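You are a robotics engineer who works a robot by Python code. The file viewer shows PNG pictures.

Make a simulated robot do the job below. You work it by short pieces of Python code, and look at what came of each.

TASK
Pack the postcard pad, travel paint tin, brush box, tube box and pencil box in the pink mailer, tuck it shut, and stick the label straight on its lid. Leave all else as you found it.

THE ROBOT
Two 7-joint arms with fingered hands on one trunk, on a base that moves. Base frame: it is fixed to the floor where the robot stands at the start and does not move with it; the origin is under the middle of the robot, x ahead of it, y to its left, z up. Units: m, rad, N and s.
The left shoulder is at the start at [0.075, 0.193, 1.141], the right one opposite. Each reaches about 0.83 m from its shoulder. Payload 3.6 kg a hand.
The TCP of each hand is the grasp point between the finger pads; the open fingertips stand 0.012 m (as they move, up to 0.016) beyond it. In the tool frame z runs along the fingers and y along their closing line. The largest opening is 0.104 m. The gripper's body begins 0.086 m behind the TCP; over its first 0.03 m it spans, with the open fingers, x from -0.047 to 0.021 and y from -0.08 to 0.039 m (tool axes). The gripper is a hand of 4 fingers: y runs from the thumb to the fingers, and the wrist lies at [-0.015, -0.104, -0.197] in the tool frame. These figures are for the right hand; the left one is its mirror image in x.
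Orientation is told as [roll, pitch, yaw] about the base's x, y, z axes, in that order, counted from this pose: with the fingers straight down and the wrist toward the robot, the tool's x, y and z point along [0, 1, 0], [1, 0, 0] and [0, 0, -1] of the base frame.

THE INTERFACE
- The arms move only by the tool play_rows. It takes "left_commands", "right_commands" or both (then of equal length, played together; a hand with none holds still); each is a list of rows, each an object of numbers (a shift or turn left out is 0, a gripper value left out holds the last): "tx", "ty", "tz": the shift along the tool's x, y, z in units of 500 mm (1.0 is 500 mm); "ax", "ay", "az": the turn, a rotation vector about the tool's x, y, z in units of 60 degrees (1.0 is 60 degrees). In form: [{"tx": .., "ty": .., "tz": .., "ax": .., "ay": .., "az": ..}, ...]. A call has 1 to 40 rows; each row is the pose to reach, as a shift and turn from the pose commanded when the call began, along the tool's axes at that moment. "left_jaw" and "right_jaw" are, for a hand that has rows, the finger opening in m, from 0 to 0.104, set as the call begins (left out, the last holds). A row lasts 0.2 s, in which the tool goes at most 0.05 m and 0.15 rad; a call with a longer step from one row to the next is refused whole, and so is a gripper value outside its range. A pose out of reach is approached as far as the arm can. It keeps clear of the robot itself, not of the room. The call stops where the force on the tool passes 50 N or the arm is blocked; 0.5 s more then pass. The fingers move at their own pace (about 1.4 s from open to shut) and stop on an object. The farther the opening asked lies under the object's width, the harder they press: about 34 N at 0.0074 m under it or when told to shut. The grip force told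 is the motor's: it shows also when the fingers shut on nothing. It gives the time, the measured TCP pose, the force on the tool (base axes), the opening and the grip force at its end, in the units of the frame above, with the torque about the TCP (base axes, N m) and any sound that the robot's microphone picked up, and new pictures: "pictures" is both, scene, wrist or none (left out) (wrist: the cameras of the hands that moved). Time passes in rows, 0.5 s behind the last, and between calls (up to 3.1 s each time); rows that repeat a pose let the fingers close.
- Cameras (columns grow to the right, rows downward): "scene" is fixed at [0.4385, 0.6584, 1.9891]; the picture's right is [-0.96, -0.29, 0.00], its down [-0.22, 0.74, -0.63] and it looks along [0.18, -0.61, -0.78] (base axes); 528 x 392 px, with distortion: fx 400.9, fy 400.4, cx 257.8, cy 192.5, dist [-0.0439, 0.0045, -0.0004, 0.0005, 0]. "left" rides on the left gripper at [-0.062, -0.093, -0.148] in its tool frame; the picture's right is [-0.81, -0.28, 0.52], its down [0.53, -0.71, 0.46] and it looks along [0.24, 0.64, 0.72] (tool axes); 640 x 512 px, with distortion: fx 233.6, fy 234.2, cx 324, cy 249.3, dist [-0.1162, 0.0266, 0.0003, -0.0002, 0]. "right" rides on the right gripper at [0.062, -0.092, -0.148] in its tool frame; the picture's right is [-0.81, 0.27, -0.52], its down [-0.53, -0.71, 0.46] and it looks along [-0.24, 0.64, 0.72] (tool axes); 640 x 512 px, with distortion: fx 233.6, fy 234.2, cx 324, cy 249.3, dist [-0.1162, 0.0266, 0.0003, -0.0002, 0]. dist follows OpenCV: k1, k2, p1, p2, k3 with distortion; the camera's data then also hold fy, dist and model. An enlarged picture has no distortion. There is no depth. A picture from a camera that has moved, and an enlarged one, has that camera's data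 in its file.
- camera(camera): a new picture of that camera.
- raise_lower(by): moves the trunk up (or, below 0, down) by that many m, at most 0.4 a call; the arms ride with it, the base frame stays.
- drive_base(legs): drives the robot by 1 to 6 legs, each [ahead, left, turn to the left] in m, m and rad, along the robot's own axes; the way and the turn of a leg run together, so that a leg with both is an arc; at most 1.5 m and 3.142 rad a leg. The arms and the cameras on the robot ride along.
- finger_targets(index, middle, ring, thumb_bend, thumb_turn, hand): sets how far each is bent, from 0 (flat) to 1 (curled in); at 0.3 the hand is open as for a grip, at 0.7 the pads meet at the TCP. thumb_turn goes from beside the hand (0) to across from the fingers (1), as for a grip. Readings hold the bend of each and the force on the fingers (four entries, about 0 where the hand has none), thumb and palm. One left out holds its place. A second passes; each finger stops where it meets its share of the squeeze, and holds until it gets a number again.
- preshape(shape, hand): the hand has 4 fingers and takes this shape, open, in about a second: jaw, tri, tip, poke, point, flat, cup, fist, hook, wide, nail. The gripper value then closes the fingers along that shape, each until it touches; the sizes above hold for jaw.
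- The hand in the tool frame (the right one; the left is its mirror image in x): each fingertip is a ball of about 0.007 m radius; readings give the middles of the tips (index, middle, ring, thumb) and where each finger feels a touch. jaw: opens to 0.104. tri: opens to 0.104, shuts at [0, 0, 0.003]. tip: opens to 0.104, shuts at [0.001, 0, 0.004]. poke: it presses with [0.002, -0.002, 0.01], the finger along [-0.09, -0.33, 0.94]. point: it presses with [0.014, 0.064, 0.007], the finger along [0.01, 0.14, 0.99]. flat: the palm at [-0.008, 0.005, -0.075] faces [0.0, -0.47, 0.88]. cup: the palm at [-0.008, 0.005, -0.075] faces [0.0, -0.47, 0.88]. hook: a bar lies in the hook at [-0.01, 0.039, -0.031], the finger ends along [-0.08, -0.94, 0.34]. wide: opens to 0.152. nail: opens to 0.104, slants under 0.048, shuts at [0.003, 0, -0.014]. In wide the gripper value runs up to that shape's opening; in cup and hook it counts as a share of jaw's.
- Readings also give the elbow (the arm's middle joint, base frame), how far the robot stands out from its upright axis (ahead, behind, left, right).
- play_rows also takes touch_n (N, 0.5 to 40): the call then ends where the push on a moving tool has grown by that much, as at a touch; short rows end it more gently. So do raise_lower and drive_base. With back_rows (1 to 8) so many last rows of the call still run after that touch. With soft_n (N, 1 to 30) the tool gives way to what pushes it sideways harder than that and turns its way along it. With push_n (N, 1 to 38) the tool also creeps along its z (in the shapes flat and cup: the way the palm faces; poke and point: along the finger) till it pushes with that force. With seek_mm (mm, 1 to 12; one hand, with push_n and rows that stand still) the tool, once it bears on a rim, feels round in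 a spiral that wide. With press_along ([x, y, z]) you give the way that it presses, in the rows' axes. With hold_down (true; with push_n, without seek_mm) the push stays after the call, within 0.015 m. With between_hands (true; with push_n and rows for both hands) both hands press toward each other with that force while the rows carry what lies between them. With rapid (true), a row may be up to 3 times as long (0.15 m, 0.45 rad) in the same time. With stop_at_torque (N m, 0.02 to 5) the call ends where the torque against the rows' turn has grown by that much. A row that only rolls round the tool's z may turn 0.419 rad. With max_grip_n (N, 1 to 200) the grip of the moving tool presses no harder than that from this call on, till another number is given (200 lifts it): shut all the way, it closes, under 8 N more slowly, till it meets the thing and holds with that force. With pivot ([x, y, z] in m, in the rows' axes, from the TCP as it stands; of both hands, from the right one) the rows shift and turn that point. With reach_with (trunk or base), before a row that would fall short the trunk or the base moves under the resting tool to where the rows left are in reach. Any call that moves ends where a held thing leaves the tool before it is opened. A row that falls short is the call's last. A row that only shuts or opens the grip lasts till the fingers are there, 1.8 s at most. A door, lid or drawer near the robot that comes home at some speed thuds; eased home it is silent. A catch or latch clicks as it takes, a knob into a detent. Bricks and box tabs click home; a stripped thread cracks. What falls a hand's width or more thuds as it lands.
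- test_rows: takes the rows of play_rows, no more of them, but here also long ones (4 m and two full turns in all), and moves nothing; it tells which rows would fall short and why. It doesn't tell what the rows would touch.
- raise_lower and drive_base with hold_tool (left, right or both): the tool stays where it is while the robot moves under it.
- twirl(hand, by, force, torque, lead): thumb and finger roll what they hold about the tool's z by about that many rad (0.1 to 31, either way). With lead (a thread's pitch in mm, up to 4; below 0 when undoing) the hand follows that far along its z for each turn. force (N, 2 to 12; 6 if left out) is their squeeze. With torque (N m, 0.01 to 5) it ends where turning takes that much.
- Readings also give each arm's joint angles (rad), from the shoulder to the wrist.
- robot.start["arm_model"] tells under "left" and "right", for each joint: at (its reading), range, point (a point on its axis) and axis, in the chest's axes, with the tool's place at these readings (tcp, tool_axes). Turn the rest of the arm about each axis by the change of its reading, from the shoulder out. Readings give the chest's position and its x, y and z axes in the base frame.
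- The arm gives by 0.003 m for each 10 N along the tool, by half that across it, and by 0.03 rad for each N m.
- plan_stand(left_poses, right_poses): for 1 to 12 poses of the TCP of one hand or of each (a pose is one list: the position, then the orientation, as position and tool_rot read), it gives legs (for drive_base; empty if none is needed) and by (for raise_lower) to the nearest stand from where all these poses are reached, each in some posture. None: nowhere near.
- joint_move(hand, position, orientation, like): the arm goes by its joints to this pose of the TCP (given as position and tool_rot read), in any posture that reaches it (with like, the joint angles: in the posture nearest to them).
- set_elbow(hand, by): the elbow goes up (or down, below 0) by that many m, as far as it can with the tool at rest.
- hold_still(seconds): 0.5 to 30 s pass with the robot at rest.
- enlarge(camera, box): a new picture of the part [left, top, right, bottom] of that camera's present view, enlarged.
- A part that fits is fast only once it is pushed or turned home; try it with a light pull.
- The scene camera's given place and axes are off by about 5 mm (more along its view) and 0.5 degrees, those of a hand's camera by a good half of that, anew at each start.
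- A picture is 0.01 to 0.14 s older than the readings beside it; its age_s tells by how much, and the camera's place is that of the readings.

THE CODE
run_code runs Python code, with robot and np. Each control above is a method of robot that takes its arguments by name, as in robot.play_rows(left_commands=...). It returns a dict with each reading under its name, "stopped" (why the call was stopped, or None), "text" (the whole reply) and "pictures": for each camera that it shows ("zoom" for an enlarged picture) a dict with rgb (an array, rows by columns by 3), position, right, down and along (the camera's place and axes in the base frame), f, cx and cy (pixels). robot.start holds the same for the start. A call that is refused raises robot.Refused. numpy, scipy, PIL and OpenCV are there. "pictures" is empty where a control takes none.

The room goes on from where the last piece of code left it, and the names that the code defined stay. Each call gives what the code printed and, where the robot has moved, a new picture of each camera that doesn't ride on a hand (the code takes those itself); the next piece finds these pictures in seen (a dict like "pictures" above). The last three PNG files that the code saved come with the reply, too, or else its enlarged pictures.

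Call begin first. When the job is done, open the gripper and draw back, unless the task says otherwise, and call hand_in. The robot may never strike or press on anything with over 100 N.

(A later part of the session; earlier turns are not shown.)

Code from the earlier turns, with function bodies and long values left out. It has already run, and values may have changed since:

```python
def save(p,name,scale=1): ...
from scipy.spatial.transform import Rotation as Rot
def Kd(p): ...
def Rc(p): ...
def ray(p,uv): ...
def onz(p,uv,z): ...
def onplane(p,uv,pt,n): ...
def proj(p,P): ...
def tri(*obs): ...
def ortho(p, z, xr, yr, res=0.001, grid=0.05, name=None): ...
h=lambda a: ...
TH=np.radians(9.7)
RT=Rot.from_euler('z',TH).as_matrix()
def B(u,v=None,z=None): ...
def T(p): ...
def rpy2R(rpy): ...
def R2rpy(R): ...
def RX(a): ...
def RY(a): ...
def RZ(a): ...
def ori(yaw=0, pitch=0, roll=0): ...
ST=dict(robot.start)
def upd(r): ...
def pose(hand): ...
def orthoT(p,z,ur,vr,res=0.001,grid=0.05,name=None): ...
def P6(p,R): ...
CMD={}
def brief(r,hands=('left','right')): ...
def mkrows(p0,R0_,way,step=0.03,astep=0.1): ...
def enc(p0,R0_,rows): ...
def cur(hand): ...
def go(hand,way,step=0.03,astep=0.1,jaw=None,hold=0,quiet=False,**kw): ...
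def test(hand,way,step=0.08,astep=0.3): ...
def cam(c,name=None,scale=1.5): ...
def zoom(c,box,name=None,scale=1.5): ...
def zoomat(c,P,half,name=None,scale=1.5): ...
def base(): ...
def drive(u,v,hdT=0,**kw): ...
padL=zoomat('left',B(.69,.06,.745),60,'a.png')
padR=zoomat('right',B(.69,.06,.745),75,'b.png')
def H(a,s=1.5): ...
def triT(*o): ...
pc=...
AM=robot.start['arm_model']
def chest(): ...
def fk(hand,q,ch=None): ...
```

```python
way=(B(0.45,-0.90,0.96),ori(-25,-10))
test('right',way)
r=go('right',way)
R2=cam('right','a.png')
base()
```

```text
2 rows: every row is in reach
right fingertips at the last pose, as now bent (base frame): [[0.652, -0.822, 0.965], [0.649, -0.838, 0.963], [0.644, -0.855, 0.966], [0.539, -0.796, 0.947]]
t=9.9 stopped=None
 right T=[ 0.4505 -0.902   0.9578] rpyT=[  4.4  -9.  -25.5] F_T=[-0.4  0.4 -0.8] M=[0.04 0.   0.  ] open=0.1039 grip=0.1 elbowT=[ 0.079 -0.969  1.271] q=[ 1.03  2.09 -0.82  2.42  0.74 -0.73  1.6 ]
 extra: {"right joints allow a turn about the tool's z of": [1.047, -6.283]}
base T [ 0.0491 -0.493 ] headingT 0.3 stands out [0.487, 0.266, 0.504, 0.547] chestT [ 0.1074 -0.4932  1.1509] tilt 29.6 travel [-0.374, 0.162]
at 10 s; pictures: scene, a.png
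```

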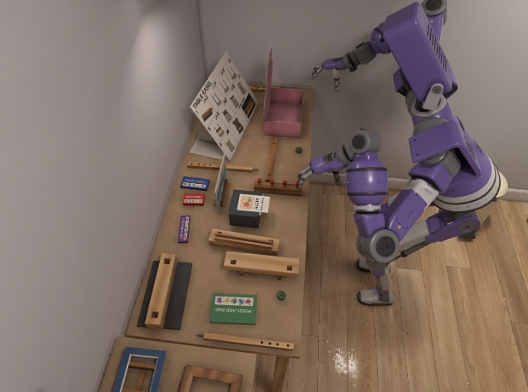

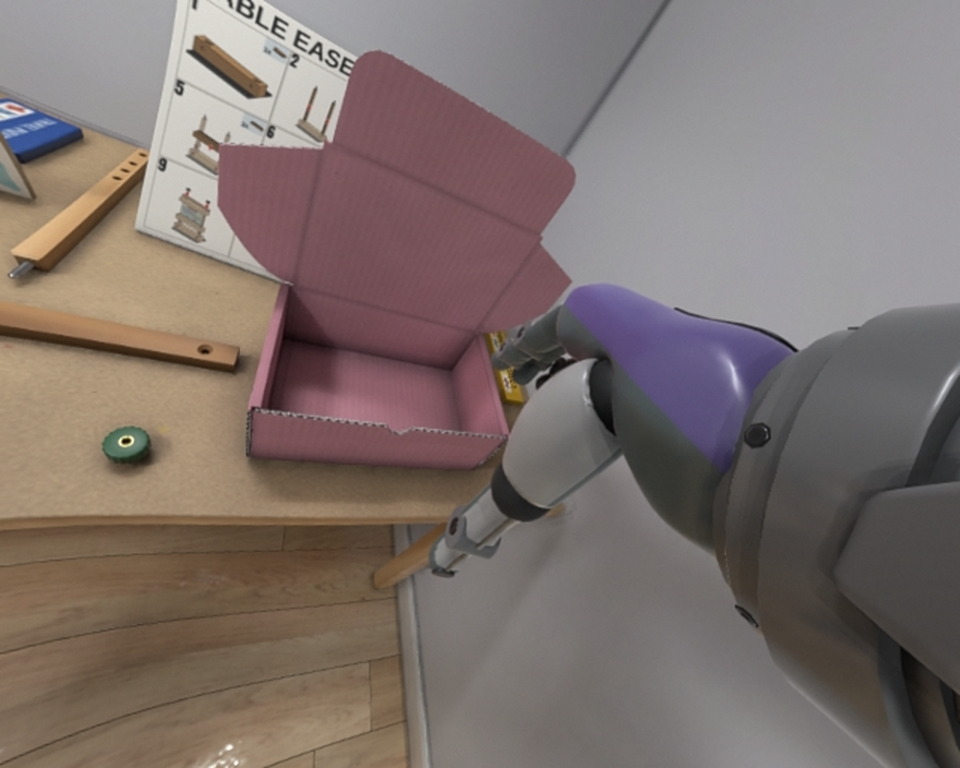

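```python
M1=zoom('right',[150,170,360,338],'a.png',1.8)
M2=zoom('right',[130,20,400,236],'b.png',1.8)
M3=zoom('scene',[245,40,325,145],'c.png',2.2)
```

```text
at 10 s; pictures: a.png, b.png, c.png
```

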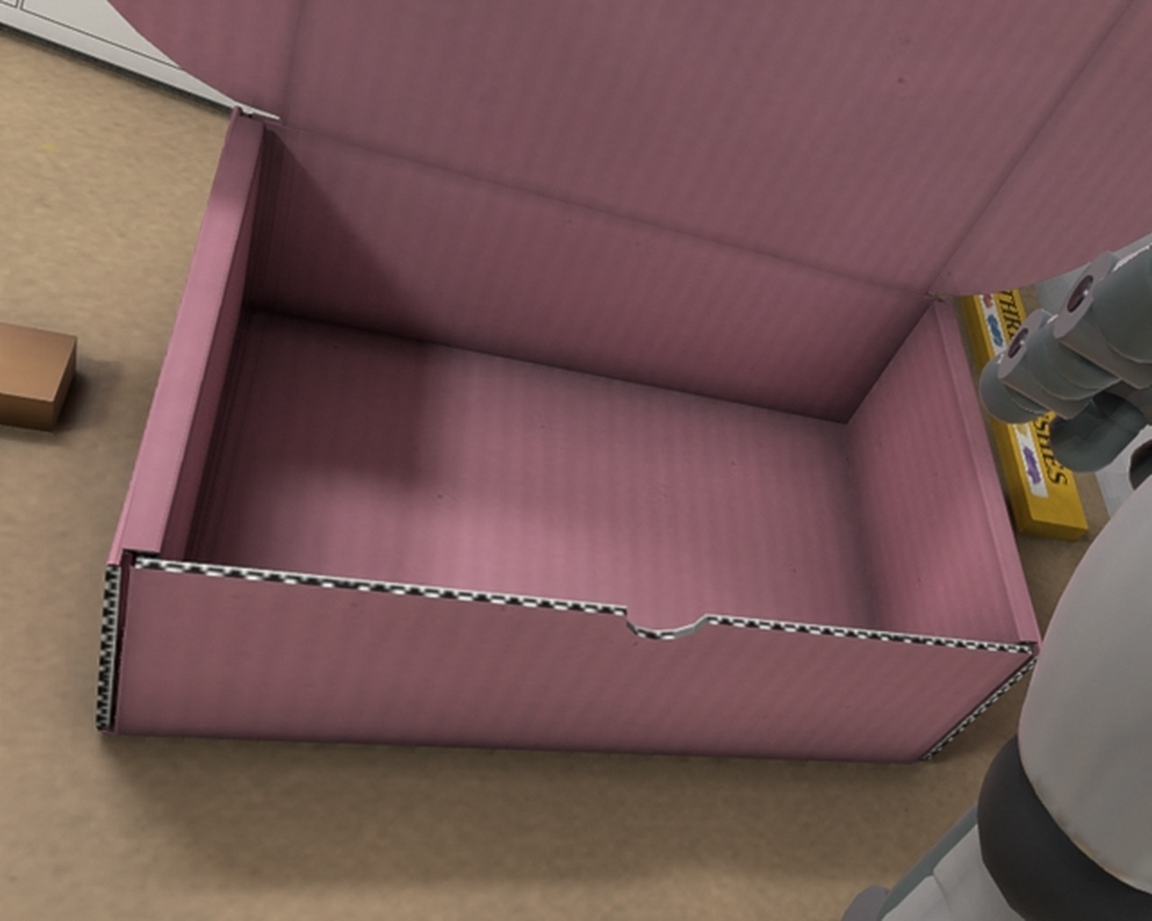

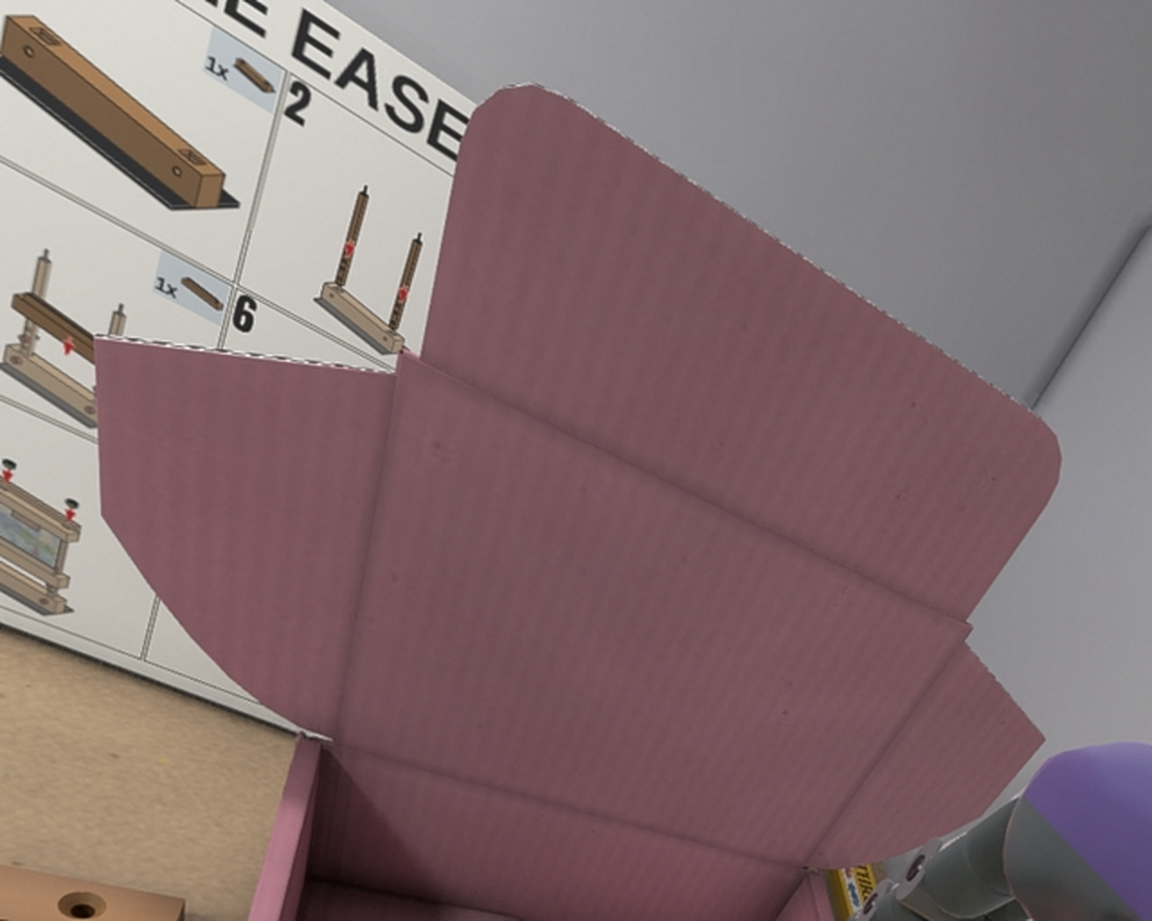

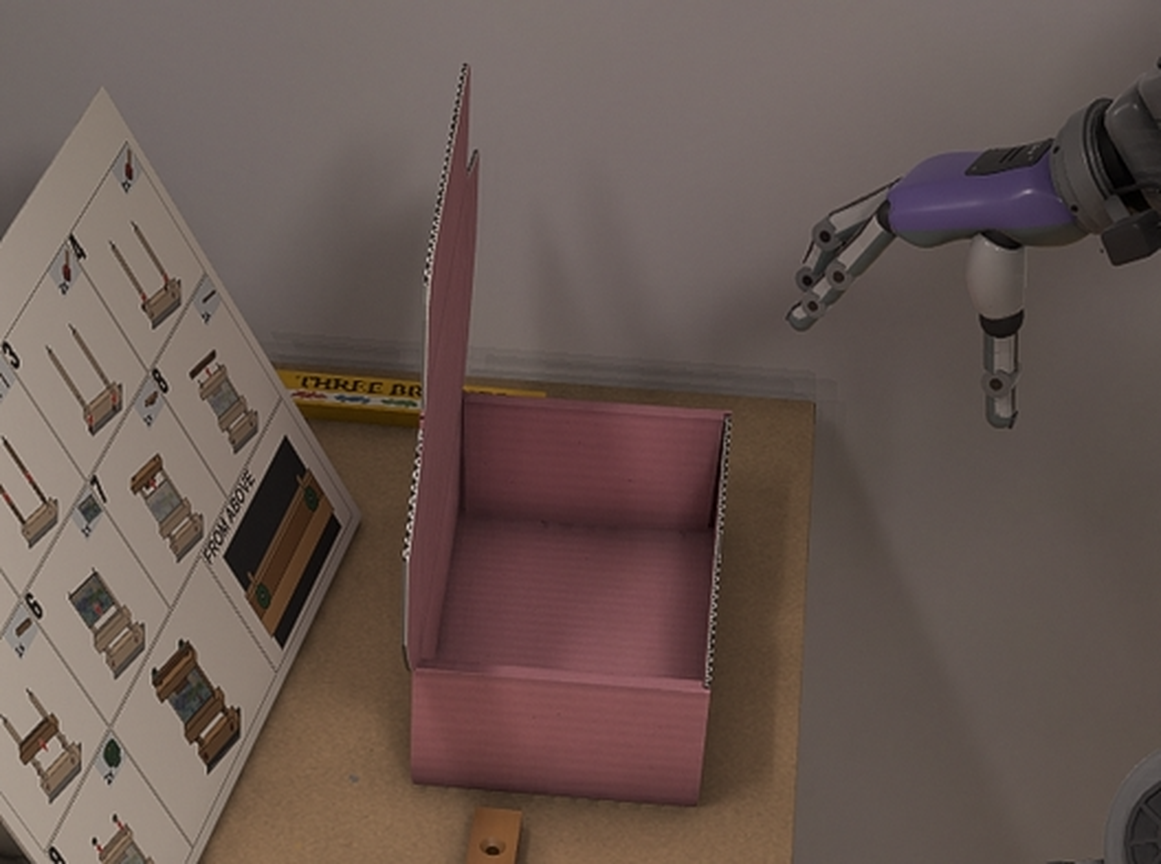

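```python
way=(B(0.53,-1.02,1.05),ori(-35,0))
test('right',way)
test('right',(B(0.53,-1.0,1.05),ori(-25,-10)))
```

```text
3 rows: every row is in reach
right fingertips at the last pose, as now bent (base frame): [[0.749, -0.936, 1.046], [0.743, -0.952, 1.045], [0.735, -0.967, 1.049], [0.641, -0.892, 1.047]]
2 rows: every row is in reach
right fingertips at the last pose, as now bent (base frame): [[0.748, -0.907, 1.055], [0.745, -0.923, 1.053], [0.74, -0.94, 1.056], [0.635, -0.881, 1.037]]
at 10 s; pictures: scene
```

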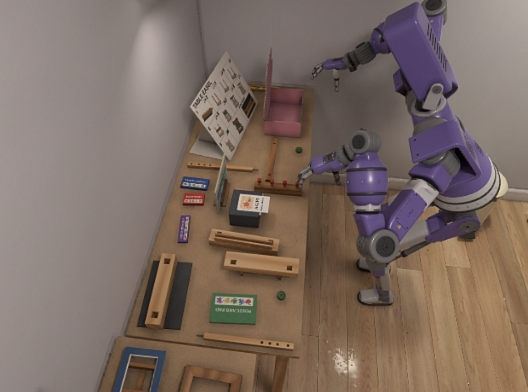

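```python
r=go('right',(B(0.53,-1.02,1.05),ori(-35,0)))
R3=cam('right','a.png'); base()
```

```text
t=11.4 stopped=None
 right T=[ 0.5288 -1.0207  1.0491] rpyT=[  0.1   0.3 -35.1] F_T=[0.2 0.3 0.4] M=[-0.01  0.02 -0.01] open=0.1039 grip=0.0 elbowT=[ 0.153 -0.956  1.299] q=[ 0.56  2.12 -0.21  1.72  1.62 -0.86  0.86]
 extra: {"right joints allow a turn about the tool's z of": [2.269, -1.92]}
base T [ 0.0491 -0.493 ] headingT 0.3 stands out [0.539, 0.266, 0.504, 0.6] chestT [ 0.1082 -0.4937  1.1502] tilt 29.6 travel [-0.374, 0.162]
at 11 s; pictures: scene, a.png
```

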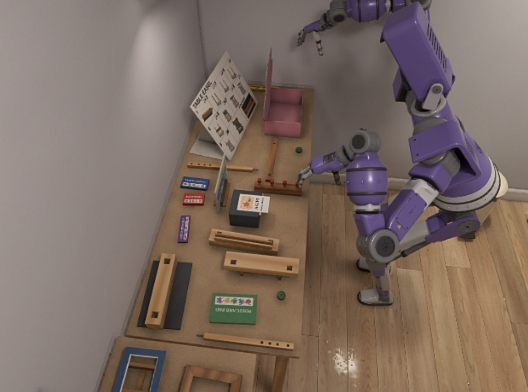

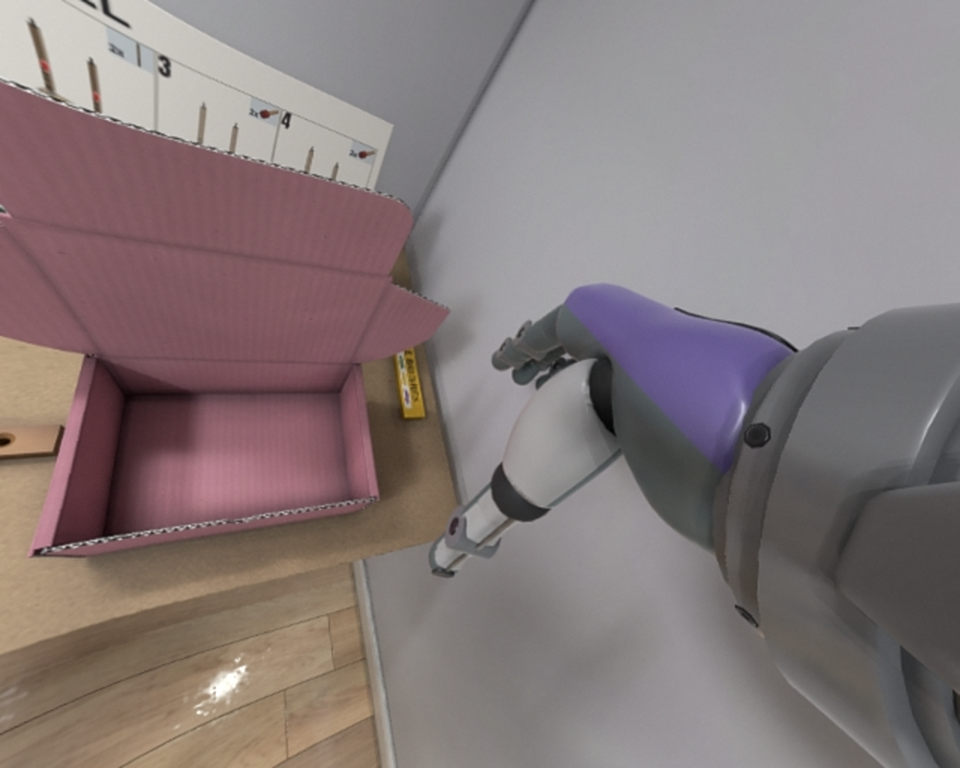

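```python
N1=zoom('right',[10,200,270,408],'a.png',1.8)
N2=zoom('right',[190,100,350,380],'b.png',1.8)
N3=zoom('right',[0,40,310,288],'c.png',1.8)
```

```text
at 11 s; pictures: a.png, b.png, c.png
```

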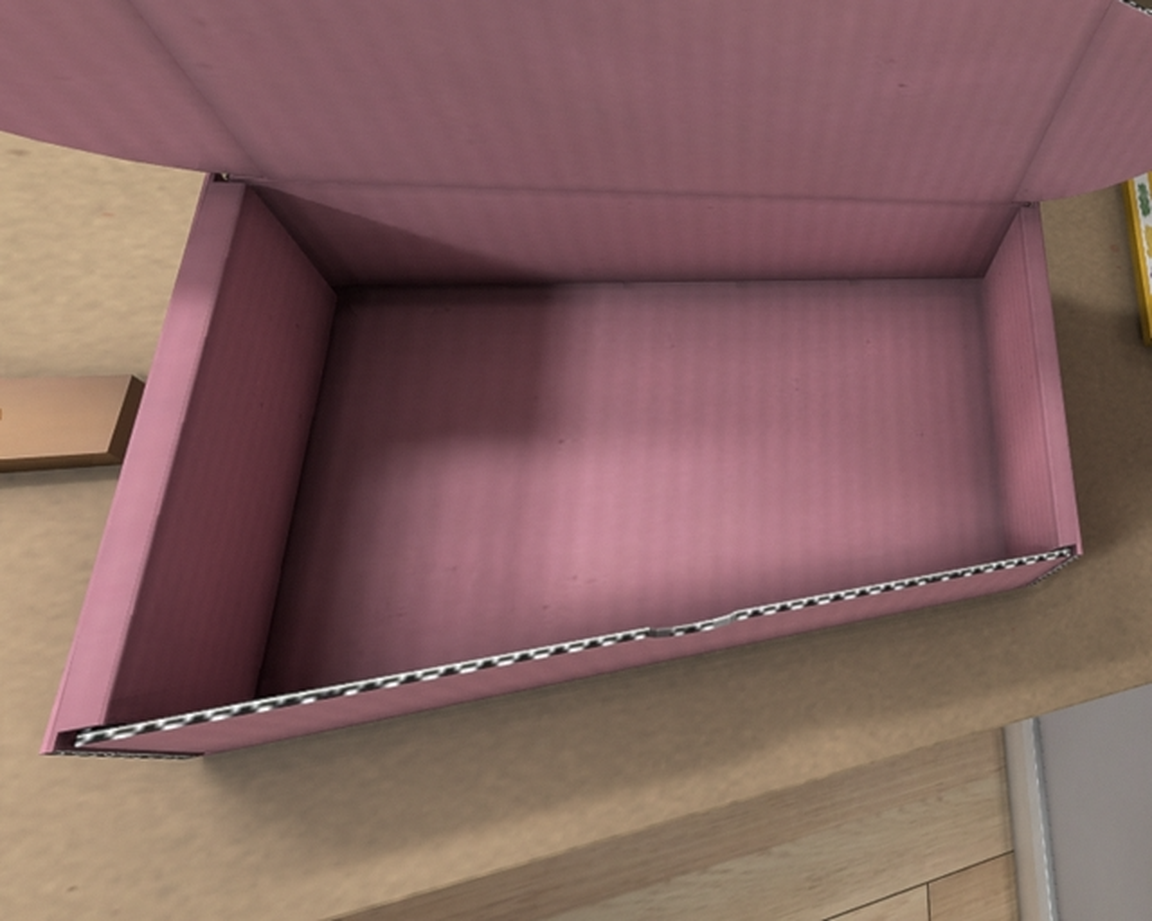

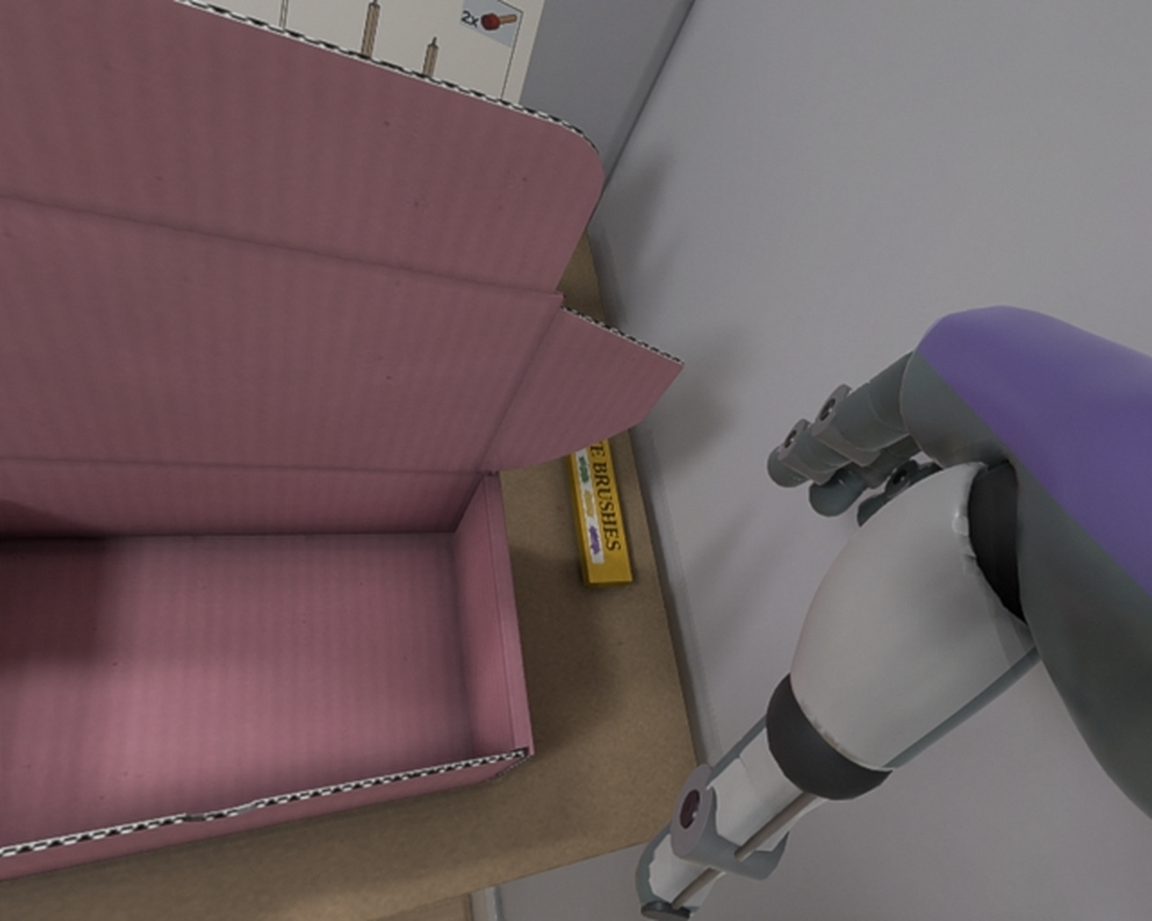

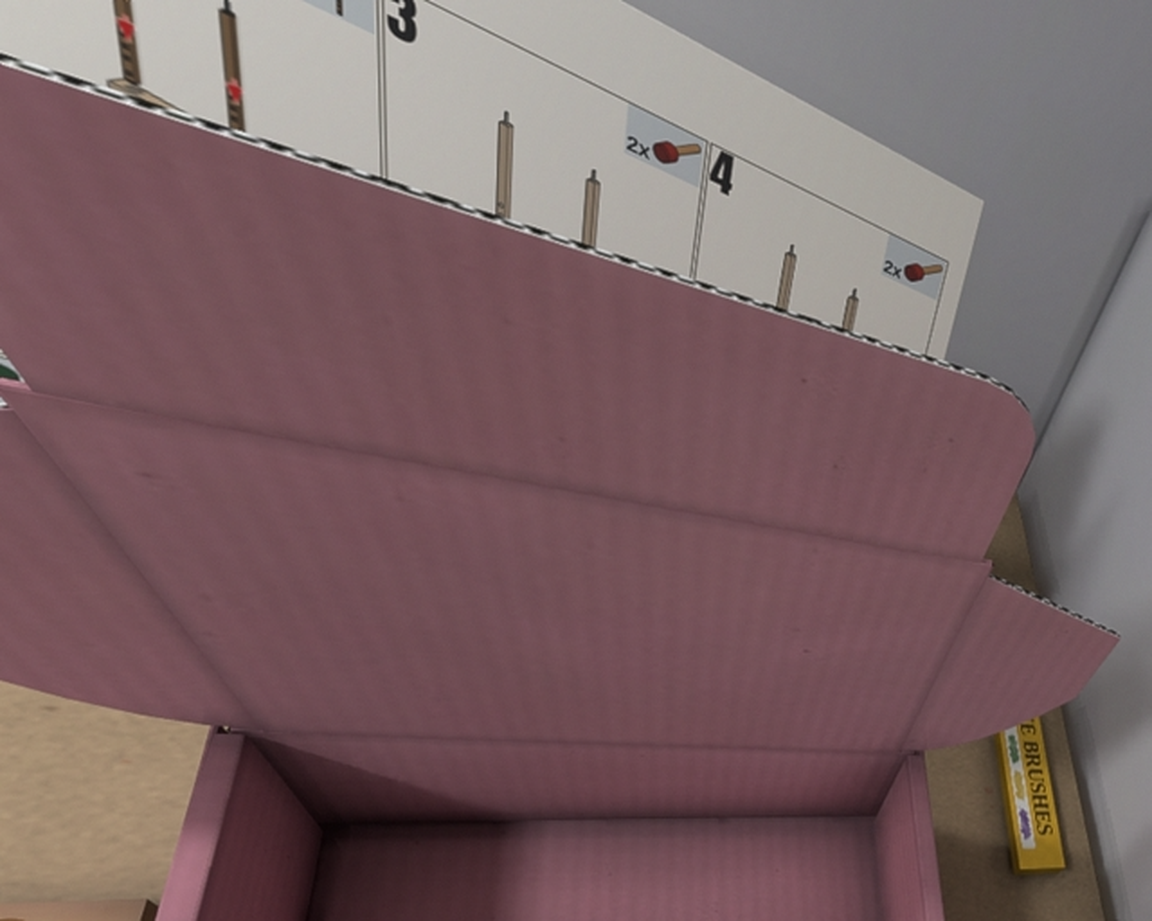

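```python
G=lambda a:H(a,1.8)
pts={
'FL top outer':[(M1,(108,563)),(N1,(41,752))],
'FL bot outer':[(M1,(97,729)),(N1,(203,757))],
'FR top outer':[(M1,(1041,645)),(N1,(1082,553))],
'FR bot outer':[(M1,(927,761)),(N1,(1030,586))],
'BL top outer':[(M1,(234,107)),(N1,(208,173))],
'BL top inner':[(M1,(263,123)),(N1,(246,184))],
'BR top inner':[(M1,(932,303)),(N1,(1021,207))],
'BR bot inner':[(M1,(847,423)),(N1,(983,277))],
'BL bot inner':[(M1,(245,308)),(N1,(336,289))],
'FL top inner':[(M1,(158,553)),(N1,(106,724))],
'front wall L':[(M1,(134,561)),(N1,(77,739))],
'front wall R':[(M1,(1031,649)),(N1,(1070,552))],
'spot floor':[(M1,(440,496)),(N1,(561,441))],
'spot lid':[(M1,(901,80)),(N1,(902,86))],
'lid TR':[(M2,(972,627)),(N3,(991,562))],
'dustR tip':[(M2,(1045,739)),(N3,(1120,637))],
'dustR root':[(M2,(965,643)),(N3,(988,577))],
'tuck spot':[(M2,(913,404)),(N3,(804,380))],
'tuck spot2':[(M2,(993,478)),(N3,(951,440))],
'tuck L root':[(M2,(421,361)),(N3,(31,389))],
'lid spot L':[(M2,(437,444)),(N3,(150,475))],
'brush near R top':[(M1,(1087,528)),(N2,(633,580))],
'brush near L top':[(M1,(1034,522)),(N2,(590,582))],
}
for k,o in pts.items(): print(k,*triT(*[(p,G(a)) for p,a in o]))
print('table corner',T(onz(N2,G((700,830)),0.736)),T(onz(N2,G((585,235)),0.736)),T(onz(N2,G((690,745)),0.736)))
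print('wall',T(onz(N2,G((490,890)),0.0)),T(onz(N2,G((500,915)),0.08)))
```

```text
FL top outer [ 0.5338 -0.7813  0.8261] [0.0, 0.0]
FL bot outer [ 0.5342 -0.7822  0.7436] [0.001, 0.001]
FR top outer [ 0.5368 -1.028   0.8279] [0.002, 0.002]
FR bot outer [ 0.5356 -1.0286  0.7469] [0.0003, 0.0003]
BL top outer [ 0.6942 -0.7795  0.8246] [0.0002, 0.0002]
BL top inner [ 0.691  -0.7876  0.8242] [0.0002, 0.0002]
BR top inner [ 0.6956 -1.0217  0.8204] [0.0006, 0.0006]
BR bot inner [ 0.6943 -1.0203  0.7432] [0.0001, 0.0001]
BL bot inner [ 0.6895 -0.7902  0.7451] [0.0007, 0.0007]
FL top inner [ 0.5377 -0.7898  0.8258] [0.0002, 0.0002]
front wall L [ 0.5355 -0.7858  0.8252] [0.0001, 0.0001]
front wall R [ 0.5376 -1.0252  0.8249] [0.0008, 0.0008]
spot floor [ 0.6243 -0.8582  0.7428] [0.0001, 0.0001]
spot lid [ 0.6941 -0.9606  0.9093] [0.0005, 0.0005]
lid TR [ 0.6978 -1.0177  0.9774] [0.0002, 0.0002]
dustR tip [ 0.6978 -1.0917  0.9438] [0.0008, 0.0008]
dustR root [ 0.6961 -1.0184  0.9705] [0.0002, 0.0002]
tuck spot [ 0.6958 -0.9442  1.037 ] [0.0002, 0.0002]
tuck spot2 [ 0.6966 -0.9869  1.0301] [0.0006, 0.0006]
tuck L root [ 0.6933 -0.797   0.979 ] [0.0007, 0.0007]
lid spot L [ 0.6931 -0.8063  0.9571] [0.0001, 0.0001]
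brush near R top [ 0.6538 -1.1373  0.7484] [0.0014, 0.0014]
brush near L top [ 0.653  -1.1058  0.7483] [0.0001, 0.0001]
table corner [ 0.4803 -1.1594  0.736 ] [ 1.0046 -1.1602  0.736 ] [ 0.5342 -1.1643  0.736 ]
wall [ 0.466  -1.1968  0.    ] [ 0.4348 -1.188   0.08  ]
at 11 s; pictures: none, as the robot has not moved
```

```python
r=go('right',(B(0.48,-0.78,1.02),ori(10,-10)))
CH0=None
def chest_rel():
    x,y,hd=ST['robot x, y, heading']; c,C=chest(); Z=RZ(np.degrees(hd))
    return Z.T@(c-np.array([x,y,0])),Z.T@C
CH0=chest_rel(); print(CH0)
def chest_at(u,v,hdT=0,rel=None):
    c,C=rel if rel is not None else chest_rel(); Z=RZ(np.degrees(TH)+hdT)
    return B(u,v,0)+Z@c,Z@C
def ik(hand,p,R,q0,ch=None,it=60,center=0.0):
    rg=np.array(AM[hand]['range']); q=np.clip(np.array(q0,float),rg[:,0],rg[:,1]); mid=rg.mean(1);half=(rg[:,1]-rg[:,0])/2
    for k in range(it):
        pp,RR,pts,axs=fk(hand,q,ch)
        e=np.r_[p-pp,0.3*Rot.from_matrix(R@RR.T).as_rotvec()]
        if np.linalg.norm(e)<2e-4 and (center==0 or k>25): break
        J=np.vstack([np.cross(axs,pp-pts).T,0.3*axs.T])
        free=np.ones(7,bool)
        for _ in range(3):
            Jf=J*free; Ji=Jf.T@np.linalg.inv(Jf@Jf.T+1e-4*np.eye(6)); dq=Ji@e
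            if center and k<it-10: dq=dq+(np.eye(7)-Ji@Jf)@(-center*((q-mid)/half)**5*free)
            bad=((q<=rg[:,0]+1e-6)&(dq<0))|((q>=rg[:,1]-1e-6)&(dq>0))
            if not (bad&free).any(): break
            free&=~bad
        dq*=min(1,0.4/max(1e-9,np.abs(dq).max())); q=np.clip(q+dq,rg[:,0],rg[:,1])
    pp,RR,pts,axs=fk(hand,q,ch)
    err=np.linalg.norm(np.r_[p-pp,0.3*Rot.from_matrix(R@RR.T).as_rotvec()])
    return q,err,np.minimum(q-rg[:,0],rg[:,1]-q).min(),pts
SEEDS=[[1.16,0.36,-0.17,2.1,0.4,-1.9,0.36],[0.56,2.1,-0.2,1.7,1.6,-0.86,0.86],[1.2,1.2,-0.5,1.5,1.0,-1.0,0.],[1.2,0.8,-1.0,1.4,0.,-1.0,0.],[1.4,0.8,-1.0,1.4,-1,0.8,1.5]]
def best(hand,p,R,ch=None,show=True,seeds=None):
    out=[]
    for s in seeds or SEEDS[:4]:
        q,e,m,pts=ik(hand,p,R,s,ch,center=0.5)
        out.append((e>0.002,-m if e<=0.002 else e,q,e,m,pts))
    out.sort(key=lambda t:t[:2]); _,_,q,e,m,pts=out[0]
    if show: print('  err %.3f margin %.2f q=%s elbowT=%s wristT=%s'%(e,m,q.round(2),T(pts[3]).round(3),T(pts[5]).round(3)))
    return q,e,m,pts
for st in [(0.15,0.1,0),(0.25,0.1,0),(0.25,0.2,0),(0.2,0.0,20),(0.25,-0.05,35)]:
    print(st); best('right',B(.70,.06,.745),ori(95),chest_at(*st));best('right',B(.70,.06,.95),ori(95),chest_at(*st))
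print('place')
for st in [(0.05,-0.5,0),(0.15,-0.5,0),(0.15,-0.6,0),(0.15,-0.5,-20)]:
    print(st); best('right',B(.615,-.905,.75),ori(0),chest_at(*st));best('right',B(.615,-.905,.92),ori(0),chest_at(*st))
```

```text
t=13.7 stopped=None
 right T=[ 0.4794 -0.7818  1.0166] rpyT=[-2.1 -9.7  9.9] F_T=[-0.1 -0.4  0.1] M=[0.   0.01 0.02] open=0.1039 grip=0.1 elbowT=[ 0.114 -0.97   1.28 ] q=[ 0.8   2.05 -0.29  2.44  1.18 -0.63  0.96]
 extra: {"right joints allow a turn about the tool's z of": [0.349, -0.175]}
(array([ 0.0582, -0.0009,  1.1505]), array([[ 0.8645, -0.0015,  0.5026],
       [ 0.0014,  1.    ,  0.0008],
       [-0.5027,  0.    ,  0.8645]]))
(0.15, 0.1, 0)
  err 0.000 margin 0.79 q=[ 1.47  0.39 -1.08  1.13  1.56 -1.21 -1.17] elbowT=[ 0.476 -0.188  0.977] wristT=[ 0.724 -0.043  0.942]
  err 0.000 margin 0.61 q=[ 1.85  0.51 -1.13  1.38  1.77 -1.4  -0.85] elbowT=[ 0.506 -0.221  1.081] wristT=[ 0.724 -0.043  1.147]
(0.25, 0.1, 0)
  err 0.000 margin 0.85 q=[ 1.28  0.61 -1.07  1.66  1.41 -1.15 -0.88] elbowT=[ 0.522 -0.25   0.953] wristT=[ 0.724 -0.043  0.942]
  err 0.000 margin 0.63 q=[ 1.76  0.71 -1.12  1.88  1.73 -1.31 -0.56] elbowT=[ 0.571 -0.276  1.069] wristT=[ 0.724 -0.043  1.147]
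(0.25, 0.2, 0)
  err 0.000 margin 0.85 q=[ 1.27  0.84 -1.06  1.66  1.62 -1.13 -1.11] elbowT=[ 0.491 -0.209  0.984] wristT=[ 0.724 -0.043  0.942]
  err 0.000 margin 0.63 q=[ 1.71  0.96 -1.05  1.88  1.88 -1.37 -0.8 ] elbowT=[ 0.517 -0.233  1.078] wristT=[ 0.724 -0.043  1.147]
(0.2, 0.0, 20)
  err 0.000 margin 0.86 q=[ 1.16  0.72 -0.86  1.66  1.33 -1.1  -0.73] elbowT=[ 0.555 -0.277  0.95 ] wristT=[ 0.724 -0.043  0.942]
  err 0.000 margin 0.64 q=[ 1.65  0.86 -0.96  1.87  1.62 -1.3  -0.41] elbowT=[ 0.608 -0.293  1.061] wristT=[ 0.724 -0.043  1.147]
(0.25, -0.05, 35)
  err 0.000 margin 0.54 q=[ 0.72  0.83 -0.48  1.97  1.12 -1.1  -0.48] elbowT=[ 0.607 -0.307  0.93 ] wristT=[ 0.724 -0.043  0.942]
  err 0.000 margin 0.31 q=[ 1.38  1.13 -0.71  2.2   1.53 -1.25 -0.12] elbowT=[ 0.685 -0.316  1.059] wristT=[ 0.724 -0.043  1.147]
place
(0.05, -0.5, 0)
  err 0.000 margin 1.05 q=[ 0.99  1.03 -0.61  1.46  0.93 -0.82  0.28] elbowT=[ 0.227 -0.952  0.995] wristT=[ 0.511 -0.92   0.947]
  err 0.000 margin 0.85 q=[ 1.32  1.22 -0.66  1.67  1.14 -1.14  0.34] elbowT=[ 0.231 -0.98   1.07 ] wristT=[ 0.511 -0.92   1.117]
(0.15, -0.5, 0)
  err 0.000 margin 0.68 q=[ 0.37  0.83  0.15  1.83  0.78 -1.06  0.11] elbowT=[ 0.222 -0.926  0.93 ] wristT=[ 0.511 -0.92   0.947]
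  err 0.000 margin 0.47 q=[ 0.28  1.32  0.35  2.04  1.15 -1.16  0.41] elbowT=[ 0.236 -0.998  1.067] wristT=[ 0.511 -0.92   1.117]
(0.15, -0.6, 0)
  err 0.000 margin 0.48 q=[ 0.45  0.77 -0.09  2.03  0.52 -1.17  0.41] elbowT=[ 0.237 -1.008  0.912] wristT=[ 0.511 -0.92   0.947]
  err 0.000 margin 0.27 q=[ 0.03  1.85  0.28  2.25  1.02 -0.84  1.1 ] elbowT=[ 0.296 -1.091  1.211] wristT=[ 0.511 -0.92   1.117]
(0.15, -0.5, -20)
  err 0.000 margin 0.90 q=[ 1.12  0.79 -0.77  1.62  0.8  -0.96  0.24] elbowT=[ 0.223 -0.954  0.959] wristT=[ 0.511 -0.92   0.947]
  err 0.000 margin 0.69 q=[ 1.45  0.91 -0.77  1.82  1.03 -1.29  0.34] elbowT=[ 0.243 -0.988  1.032] wristT=[ 0.511 -0.92   1.117]
at 14 s; pictures: scene
```

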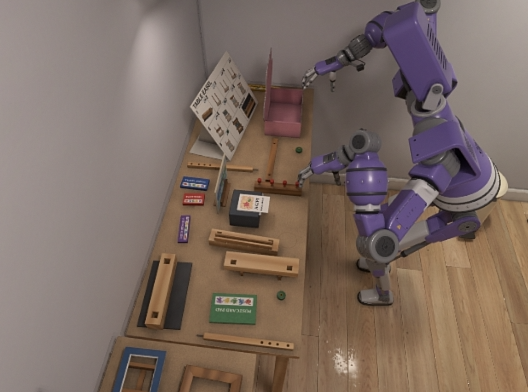

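```python
r=drive(0.08,0.12)
L2=cam('left','a.png'); R4=cam('right','b.png')
```

```text
t=19.5 stopped=None
 left T=[0.4829 0.3164 1.013 ] rpyT=[0.1 0.  0.9] F_T=[ 0.9 -1.   0.2] M=[ 0.    0.   -0.01] open=0.1037 grip=0.0 elbowT=[0.317 0.544 1.024] q=[ 1.37  0.9  -0.38  2.51  1.05 -2.02  1.02]
 right T=[ 0.5091 -0.1756  1.0172] rpyT=[-1.8 -9.7 10.6] F_T=[ 0.2  0.3 -0.5] M=[-0.01  0.02  0.  ] open=0.1039 grip=0.0 elbowT=[ 0.146 -0.365  1.281] q=[ 0.81  2.05 -0.29  2.44  1.2  -0.62  0.95]
base T [0.0756 0.1089] headingT 0.7 stands out [0.503, 0.267, 0.504, 0.552] chestT [0.1332 0.1086 1.1507] tilt 29.6 travel [-0.374, 0.163]
at 20 s; pictures: scene, a.png, b.png
```

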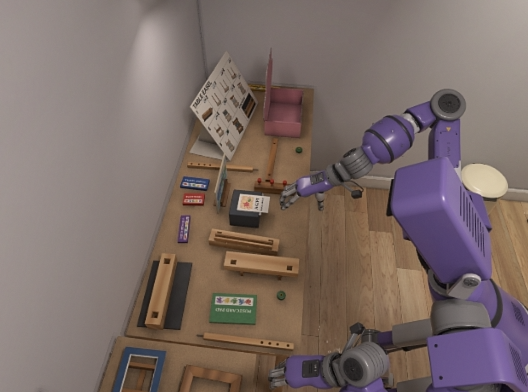

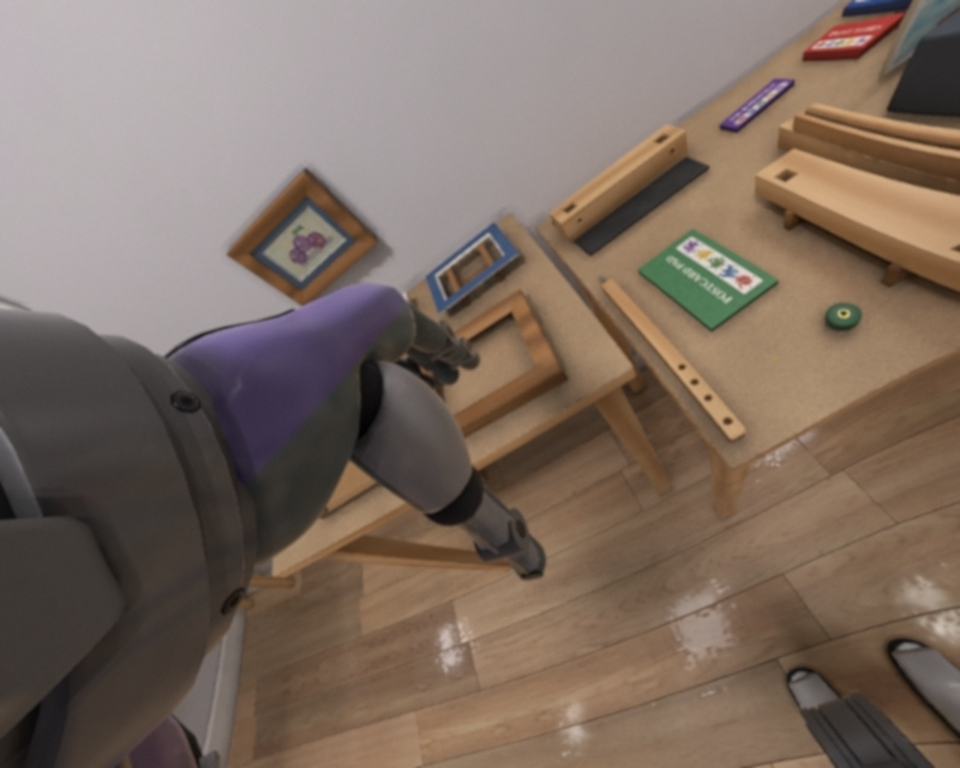

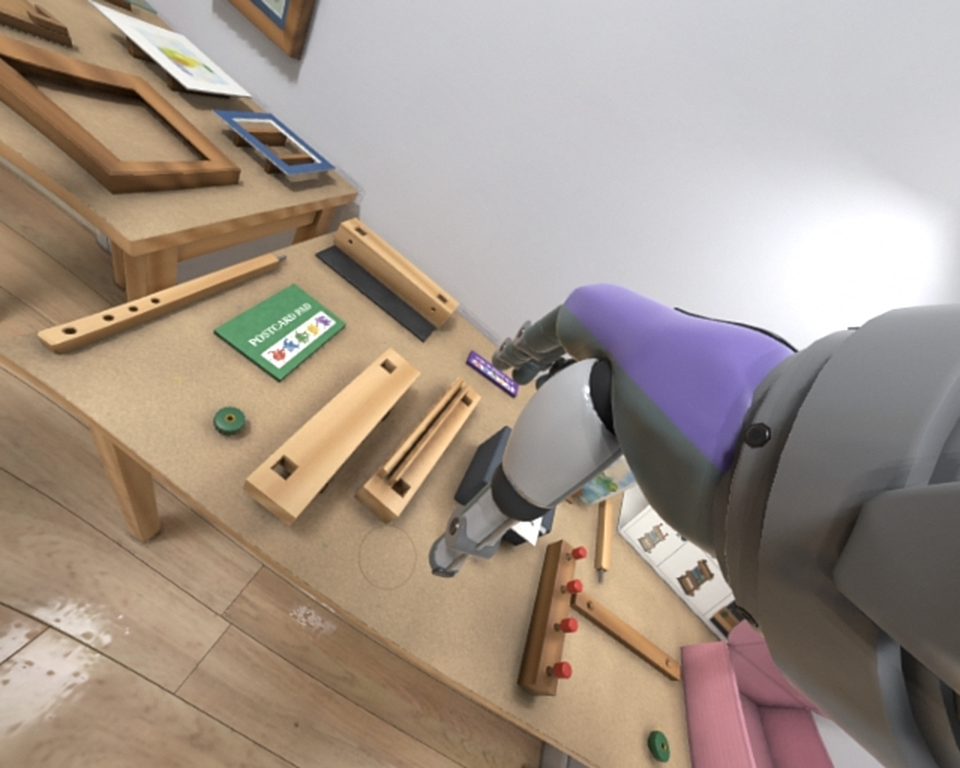

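```python
r=drive(0.2,0.10)
way=[(B(0.70,-0.03,0.96),ori(50,0)),(B(0.70,0.06,0.88),ori(95.5))]
test('right',way)
r=go('right',way)
r=upd(robot.preshape(shape='wide',hand='right')); print(r['right_fingertips'],r['right_opening'])
R5=cam('right','a.png')
```

```text
t=21.4 stopped=None
 left T=[0.6098 0.3045 1.0131] rpyT=[ 0.  -0.1  0.3] F_T=[-0.7 -0.1  0.2] M=[-0.01 -0.02  0.01] open=0.1037 grip=0.1 elbowT=[0.444 0.534 1.025] q=[ 1.37  0.9  -0.38  2.51  1.05 -2.02  1.02]
 right T=[ 0.6307 -0.1865  1.0173] rpyT=[-1.8 -9.7 10.1] F_T=[-0.1  0.8 -0.1] M=[ 0.   -0.03 -0.02] open=0.1039 grip=0.2 elbowT=[ 0.271 -0.37   1.281] q=[ 0.81  2.05 -0.29  2.44  1.2  -0.62  0.95]
base T [0.2023 0.0986] headingT 0.3 stands out [0.502, 0.267, 0.504, 0.551] chestT [0.2572 0.1013 1.1493] tilt 29.6 travel [-0.374, 0.163]
6 rows: every row is in reach
right fingertips at the last pose, as now bent (base frame): [[0.66, 0.231, 0.877], [0.676, 0.236, 0.876], [0.692, 0.241, 0.88], [0.696, 0.119, 0.878]]
t=25.0 stopped=None
 right T=[0.7002 0.0601 0.881 ] rpyT=[-0.2  0.3 95.8] F_T=[ 0.5 -1.   0.6] M=[0.   0.02 0.03] open=0.1039 grip=0.0 elbowT=[ 0.546 -0.251  1.171] q=[-0.88  2.52  1.13  1.63  2.28 -0.79 -1.03]
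 extra: {"right joints allow a turn about the tool's z of": [0.349, -0.175]}
[[0.0067, 0.0818, -0.0138], [-0.0107, 0.0824, -0.0121], [-0.028, 0.0824, -0.0159], [-0.0005, -0.083, -0.015]] 0.1511
at 26 s; pictures: scene, a.png
```

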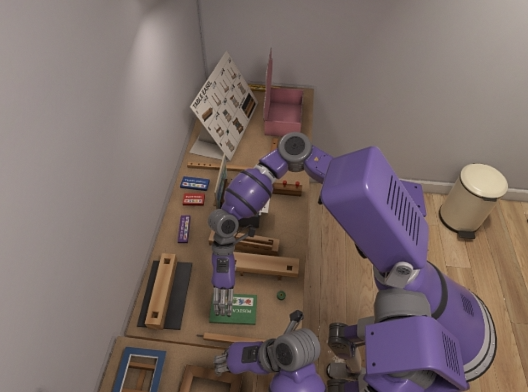

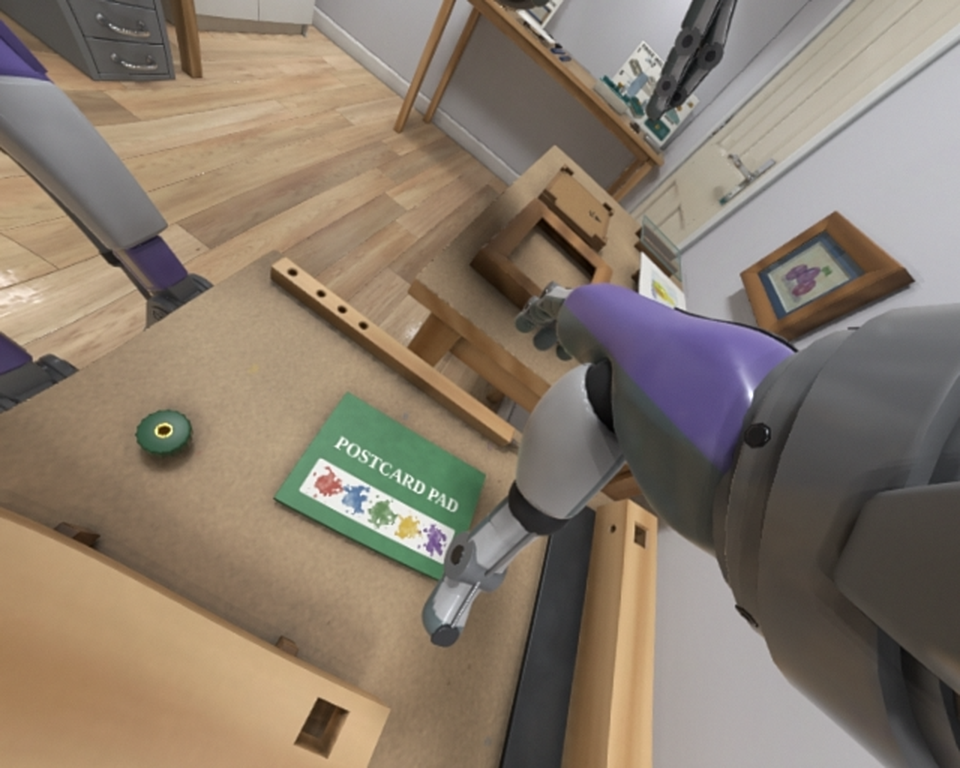

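```python
print('bin',T(onz(seen['scene'],(463,226),0.0)),T(onz(seen['scene'],(484,181),0.3)))
r=upd(robot.set_elbow(hand='right',by=-0.15)); brief(r,('right',))
padR2=zoomat('right',B(.70,.06,.745),90,'a.png')
```

```text
bin [-0.5242 -0.9252  0.    ] [-0.5452 -1.0298  0.3   ]
t=27.0 stopped=None
 right T=[0.7006 0.0597 0.8805] rpyT=[-0.1  0.2 95.5] F_T=[-0.4 -0.4  0.6] M=[ 0.03  0.05 -0.05] open=0.1519 grip=0.2 elbowT=[ 0.535 -0.262  1.114] q=[-1.14  2.47  1.5   1.62  1.97 -0.98 -0.88]
 extra: {'right hand out of reach, approached as far as the arm can': 'row 1'}
at 27 s; pictures: scene, a.png
```

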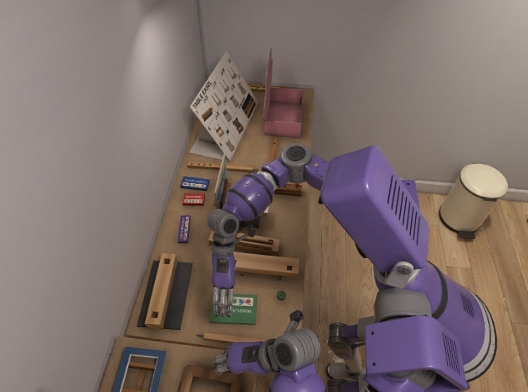

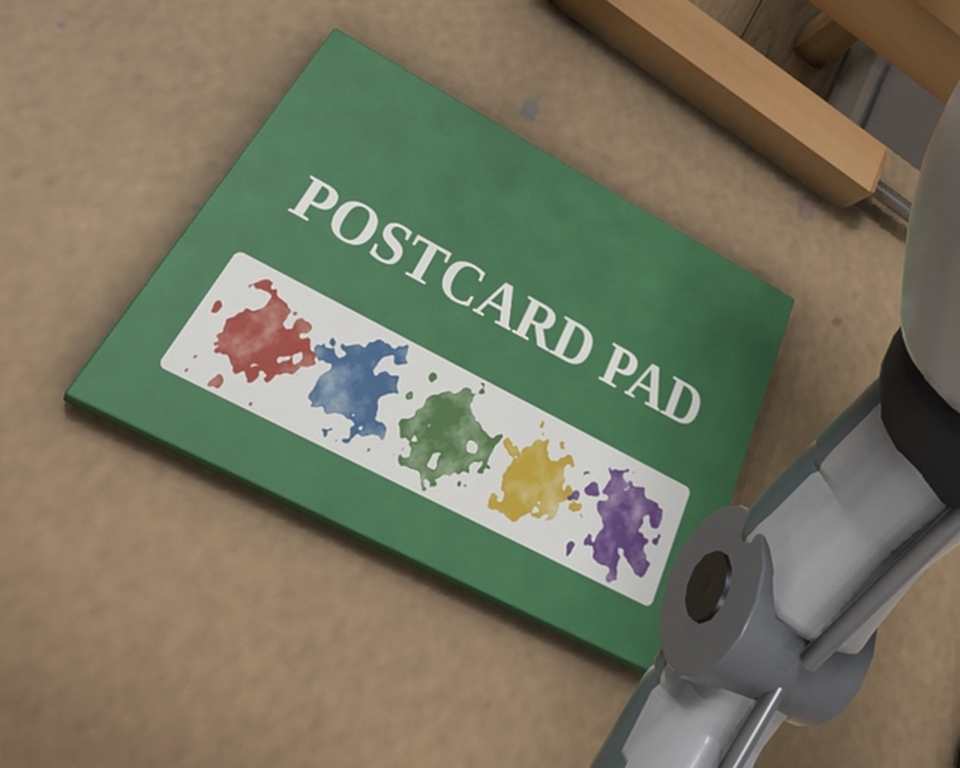

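```python
for a,b,c in [((142,333),(432,184),(794,299)),((497,731),(63,340),(336,29)),((846,399),(537,571),(64,395))]:
    print(triT((padL,H(a)),(padR,H(b)),(padR2,H(c))),triT((padR,H(b)),(padR2,H(c))))
def simjoint(hand,q1,n=8):
    q0=np.array(ST[hand+'_joint angles'])
    for s in np.linspace(0,1,n+1):
        p,R,pts,_=fk(hand,q0+(np.array(q1)-q0)*s); print('  %.2f tcp'%s,T(p).round(3),'wrist',T(pts[5]).round(3),'elbow',T(pts[3]).round(3))
q,e,m,_=best('right',B(.68,.03,.97),ori(95),seeds=[SEEDS[2]]); simjoint('right',q)
```

```text
(array([0.7662, 0.1171, 0.745 ]), [0.001, 0.0019, 0.0019]) (array([0.7655, 0.1167, 0.745 ]), [0.0018, 0.0018])
(array([0.6178, 0.1034, 0.746 ]), [0.0006, 0.0015, 0.002]) (array([0.618 , 0.1042, 0.7454]), [0.0017, 0.0017])
(array([0.6267, 0.0041, 0.7455]), [0.0009, 0.0016, 0.0018]) (array([0.6263, 0.0042, 0.745 ]), [0.0016, 0.0016])
  err 0.000 margin 0.63 q=[ 1.82  0.74 -1.1   1.76  1.82 -1.38 -0.68] elbowT=[ 0.52  -0.281  1.084] wristT=[ 0.704 -0.073  1.167]
  0.00 tcp [0.701 0.059 0.879] wrist [ 0.725 -0.043  1.076] elbow [ 0.539 -0.261  1.114]
  0.12 tcp [ 0.739 -0.102  0.922] wrist [ 0.725 -0.152  1.14 ] elbow [ 0.491 -0.315  1.189]
  0.25 tcp [ 0.724 -0.241  0.967] wrist [ 0.689 -0.263  1.187] elbow [ 0.418 -0.359  1.221]
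  0.38 tcp [ 0.678 -0.326  0.974] wrist [ 0.635 -0.351  1.192] elbow [ 0.348 -0.389  1.204]
  0.50 tcp [ 0.645 -0.338  0.943] wrist [ 0.599 -0.393  1.155] elbow [ 0.31  -0.402  1.151]
  0.62 tcp [ 0.648 -0.281  0.908] wrist [ 0.607 -0.378  1.105] elbow [ 0.318 -0.397  1.086]
  0.75 tcp [ 0.672 -0.179  0.903] wrist [ 0.65  -0.309  1.084] elbow [ 0.371 -0.373  1.041]
  0.88 tcp [ 0.687 -0.064  0.931] wrist [ 0.694 -0.199  1.109] elbow [ 0.448 -0.333  1.038]
  1.00 tcp [0.68 0.03 0.97] wrist [ 0.704 -0.073  1.167] elbow [ 0.52  -0.281  1.084]
at 27 s; pictures: none, as the robot has not moved
```

```python
def jmove(hand,p,R,like=None):
    a=dict(hand=hand,position=[float(x) for x in p],orientation=[float(x) for x in R2rpy(R)])
    if like is not None: a['like']=[float(x) for x in like]
    r=upd(robot.joint_move(**a)); CMD.pop(hand,None); brief(r,(hand,)); return r
r=go('right',(B(0.66,-0.02,0.99),ori(80)))
if pose('right')[0][2]>0.96:
    q,e,m,_=best('right',B(.66,-.02,.99),ori(80),seeds=[SEEDS[2]])
    r=jmove('right',B(.66,-.02,.99),ori(80),q)
```

```text
t=28.5 stopped=None
 right T=[ 0.6616 -0.0206  0.9897] rpyT=[ 0.1 -0.1 80. ] F_T=[-0.4  0.4 -0.2] M=[ 0.01 -0.02  0.02] open=0.1519 grip=0.1 elbowT=[ 0.461 -0.337  1.195] q=[-0.73  2.14  1.32  1.95  2.08 -0.96 -0.59]
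 extra: {"right joints allow a turn about the tool's z of": [2.269, -1.396]}
  err 0.000 margin 0.56 q=[ 1.77  0.95 -1.    1.96  1.77 -1.33 -0.43] elbowT=[ 0.475 -0.329  1.091] wristT=[ 0.657 -0.125  1.187]
t=33.3 stopped=None
 right T=[ 0.6597 -0.0204  0.9902] rpyT=[-0.1  0.2 80.1] F_T=[ 0.9 -0.3 -0.5] M=[-0.02  0.    0.01] open=0.1519 grip=0.0 elbowT=[ 0.477 -0.325  1.088] q=[ 1.74  0.93 -0.97  1.96  1.76 -1.35 -0.43]
at 33 s; pictures: scene
```

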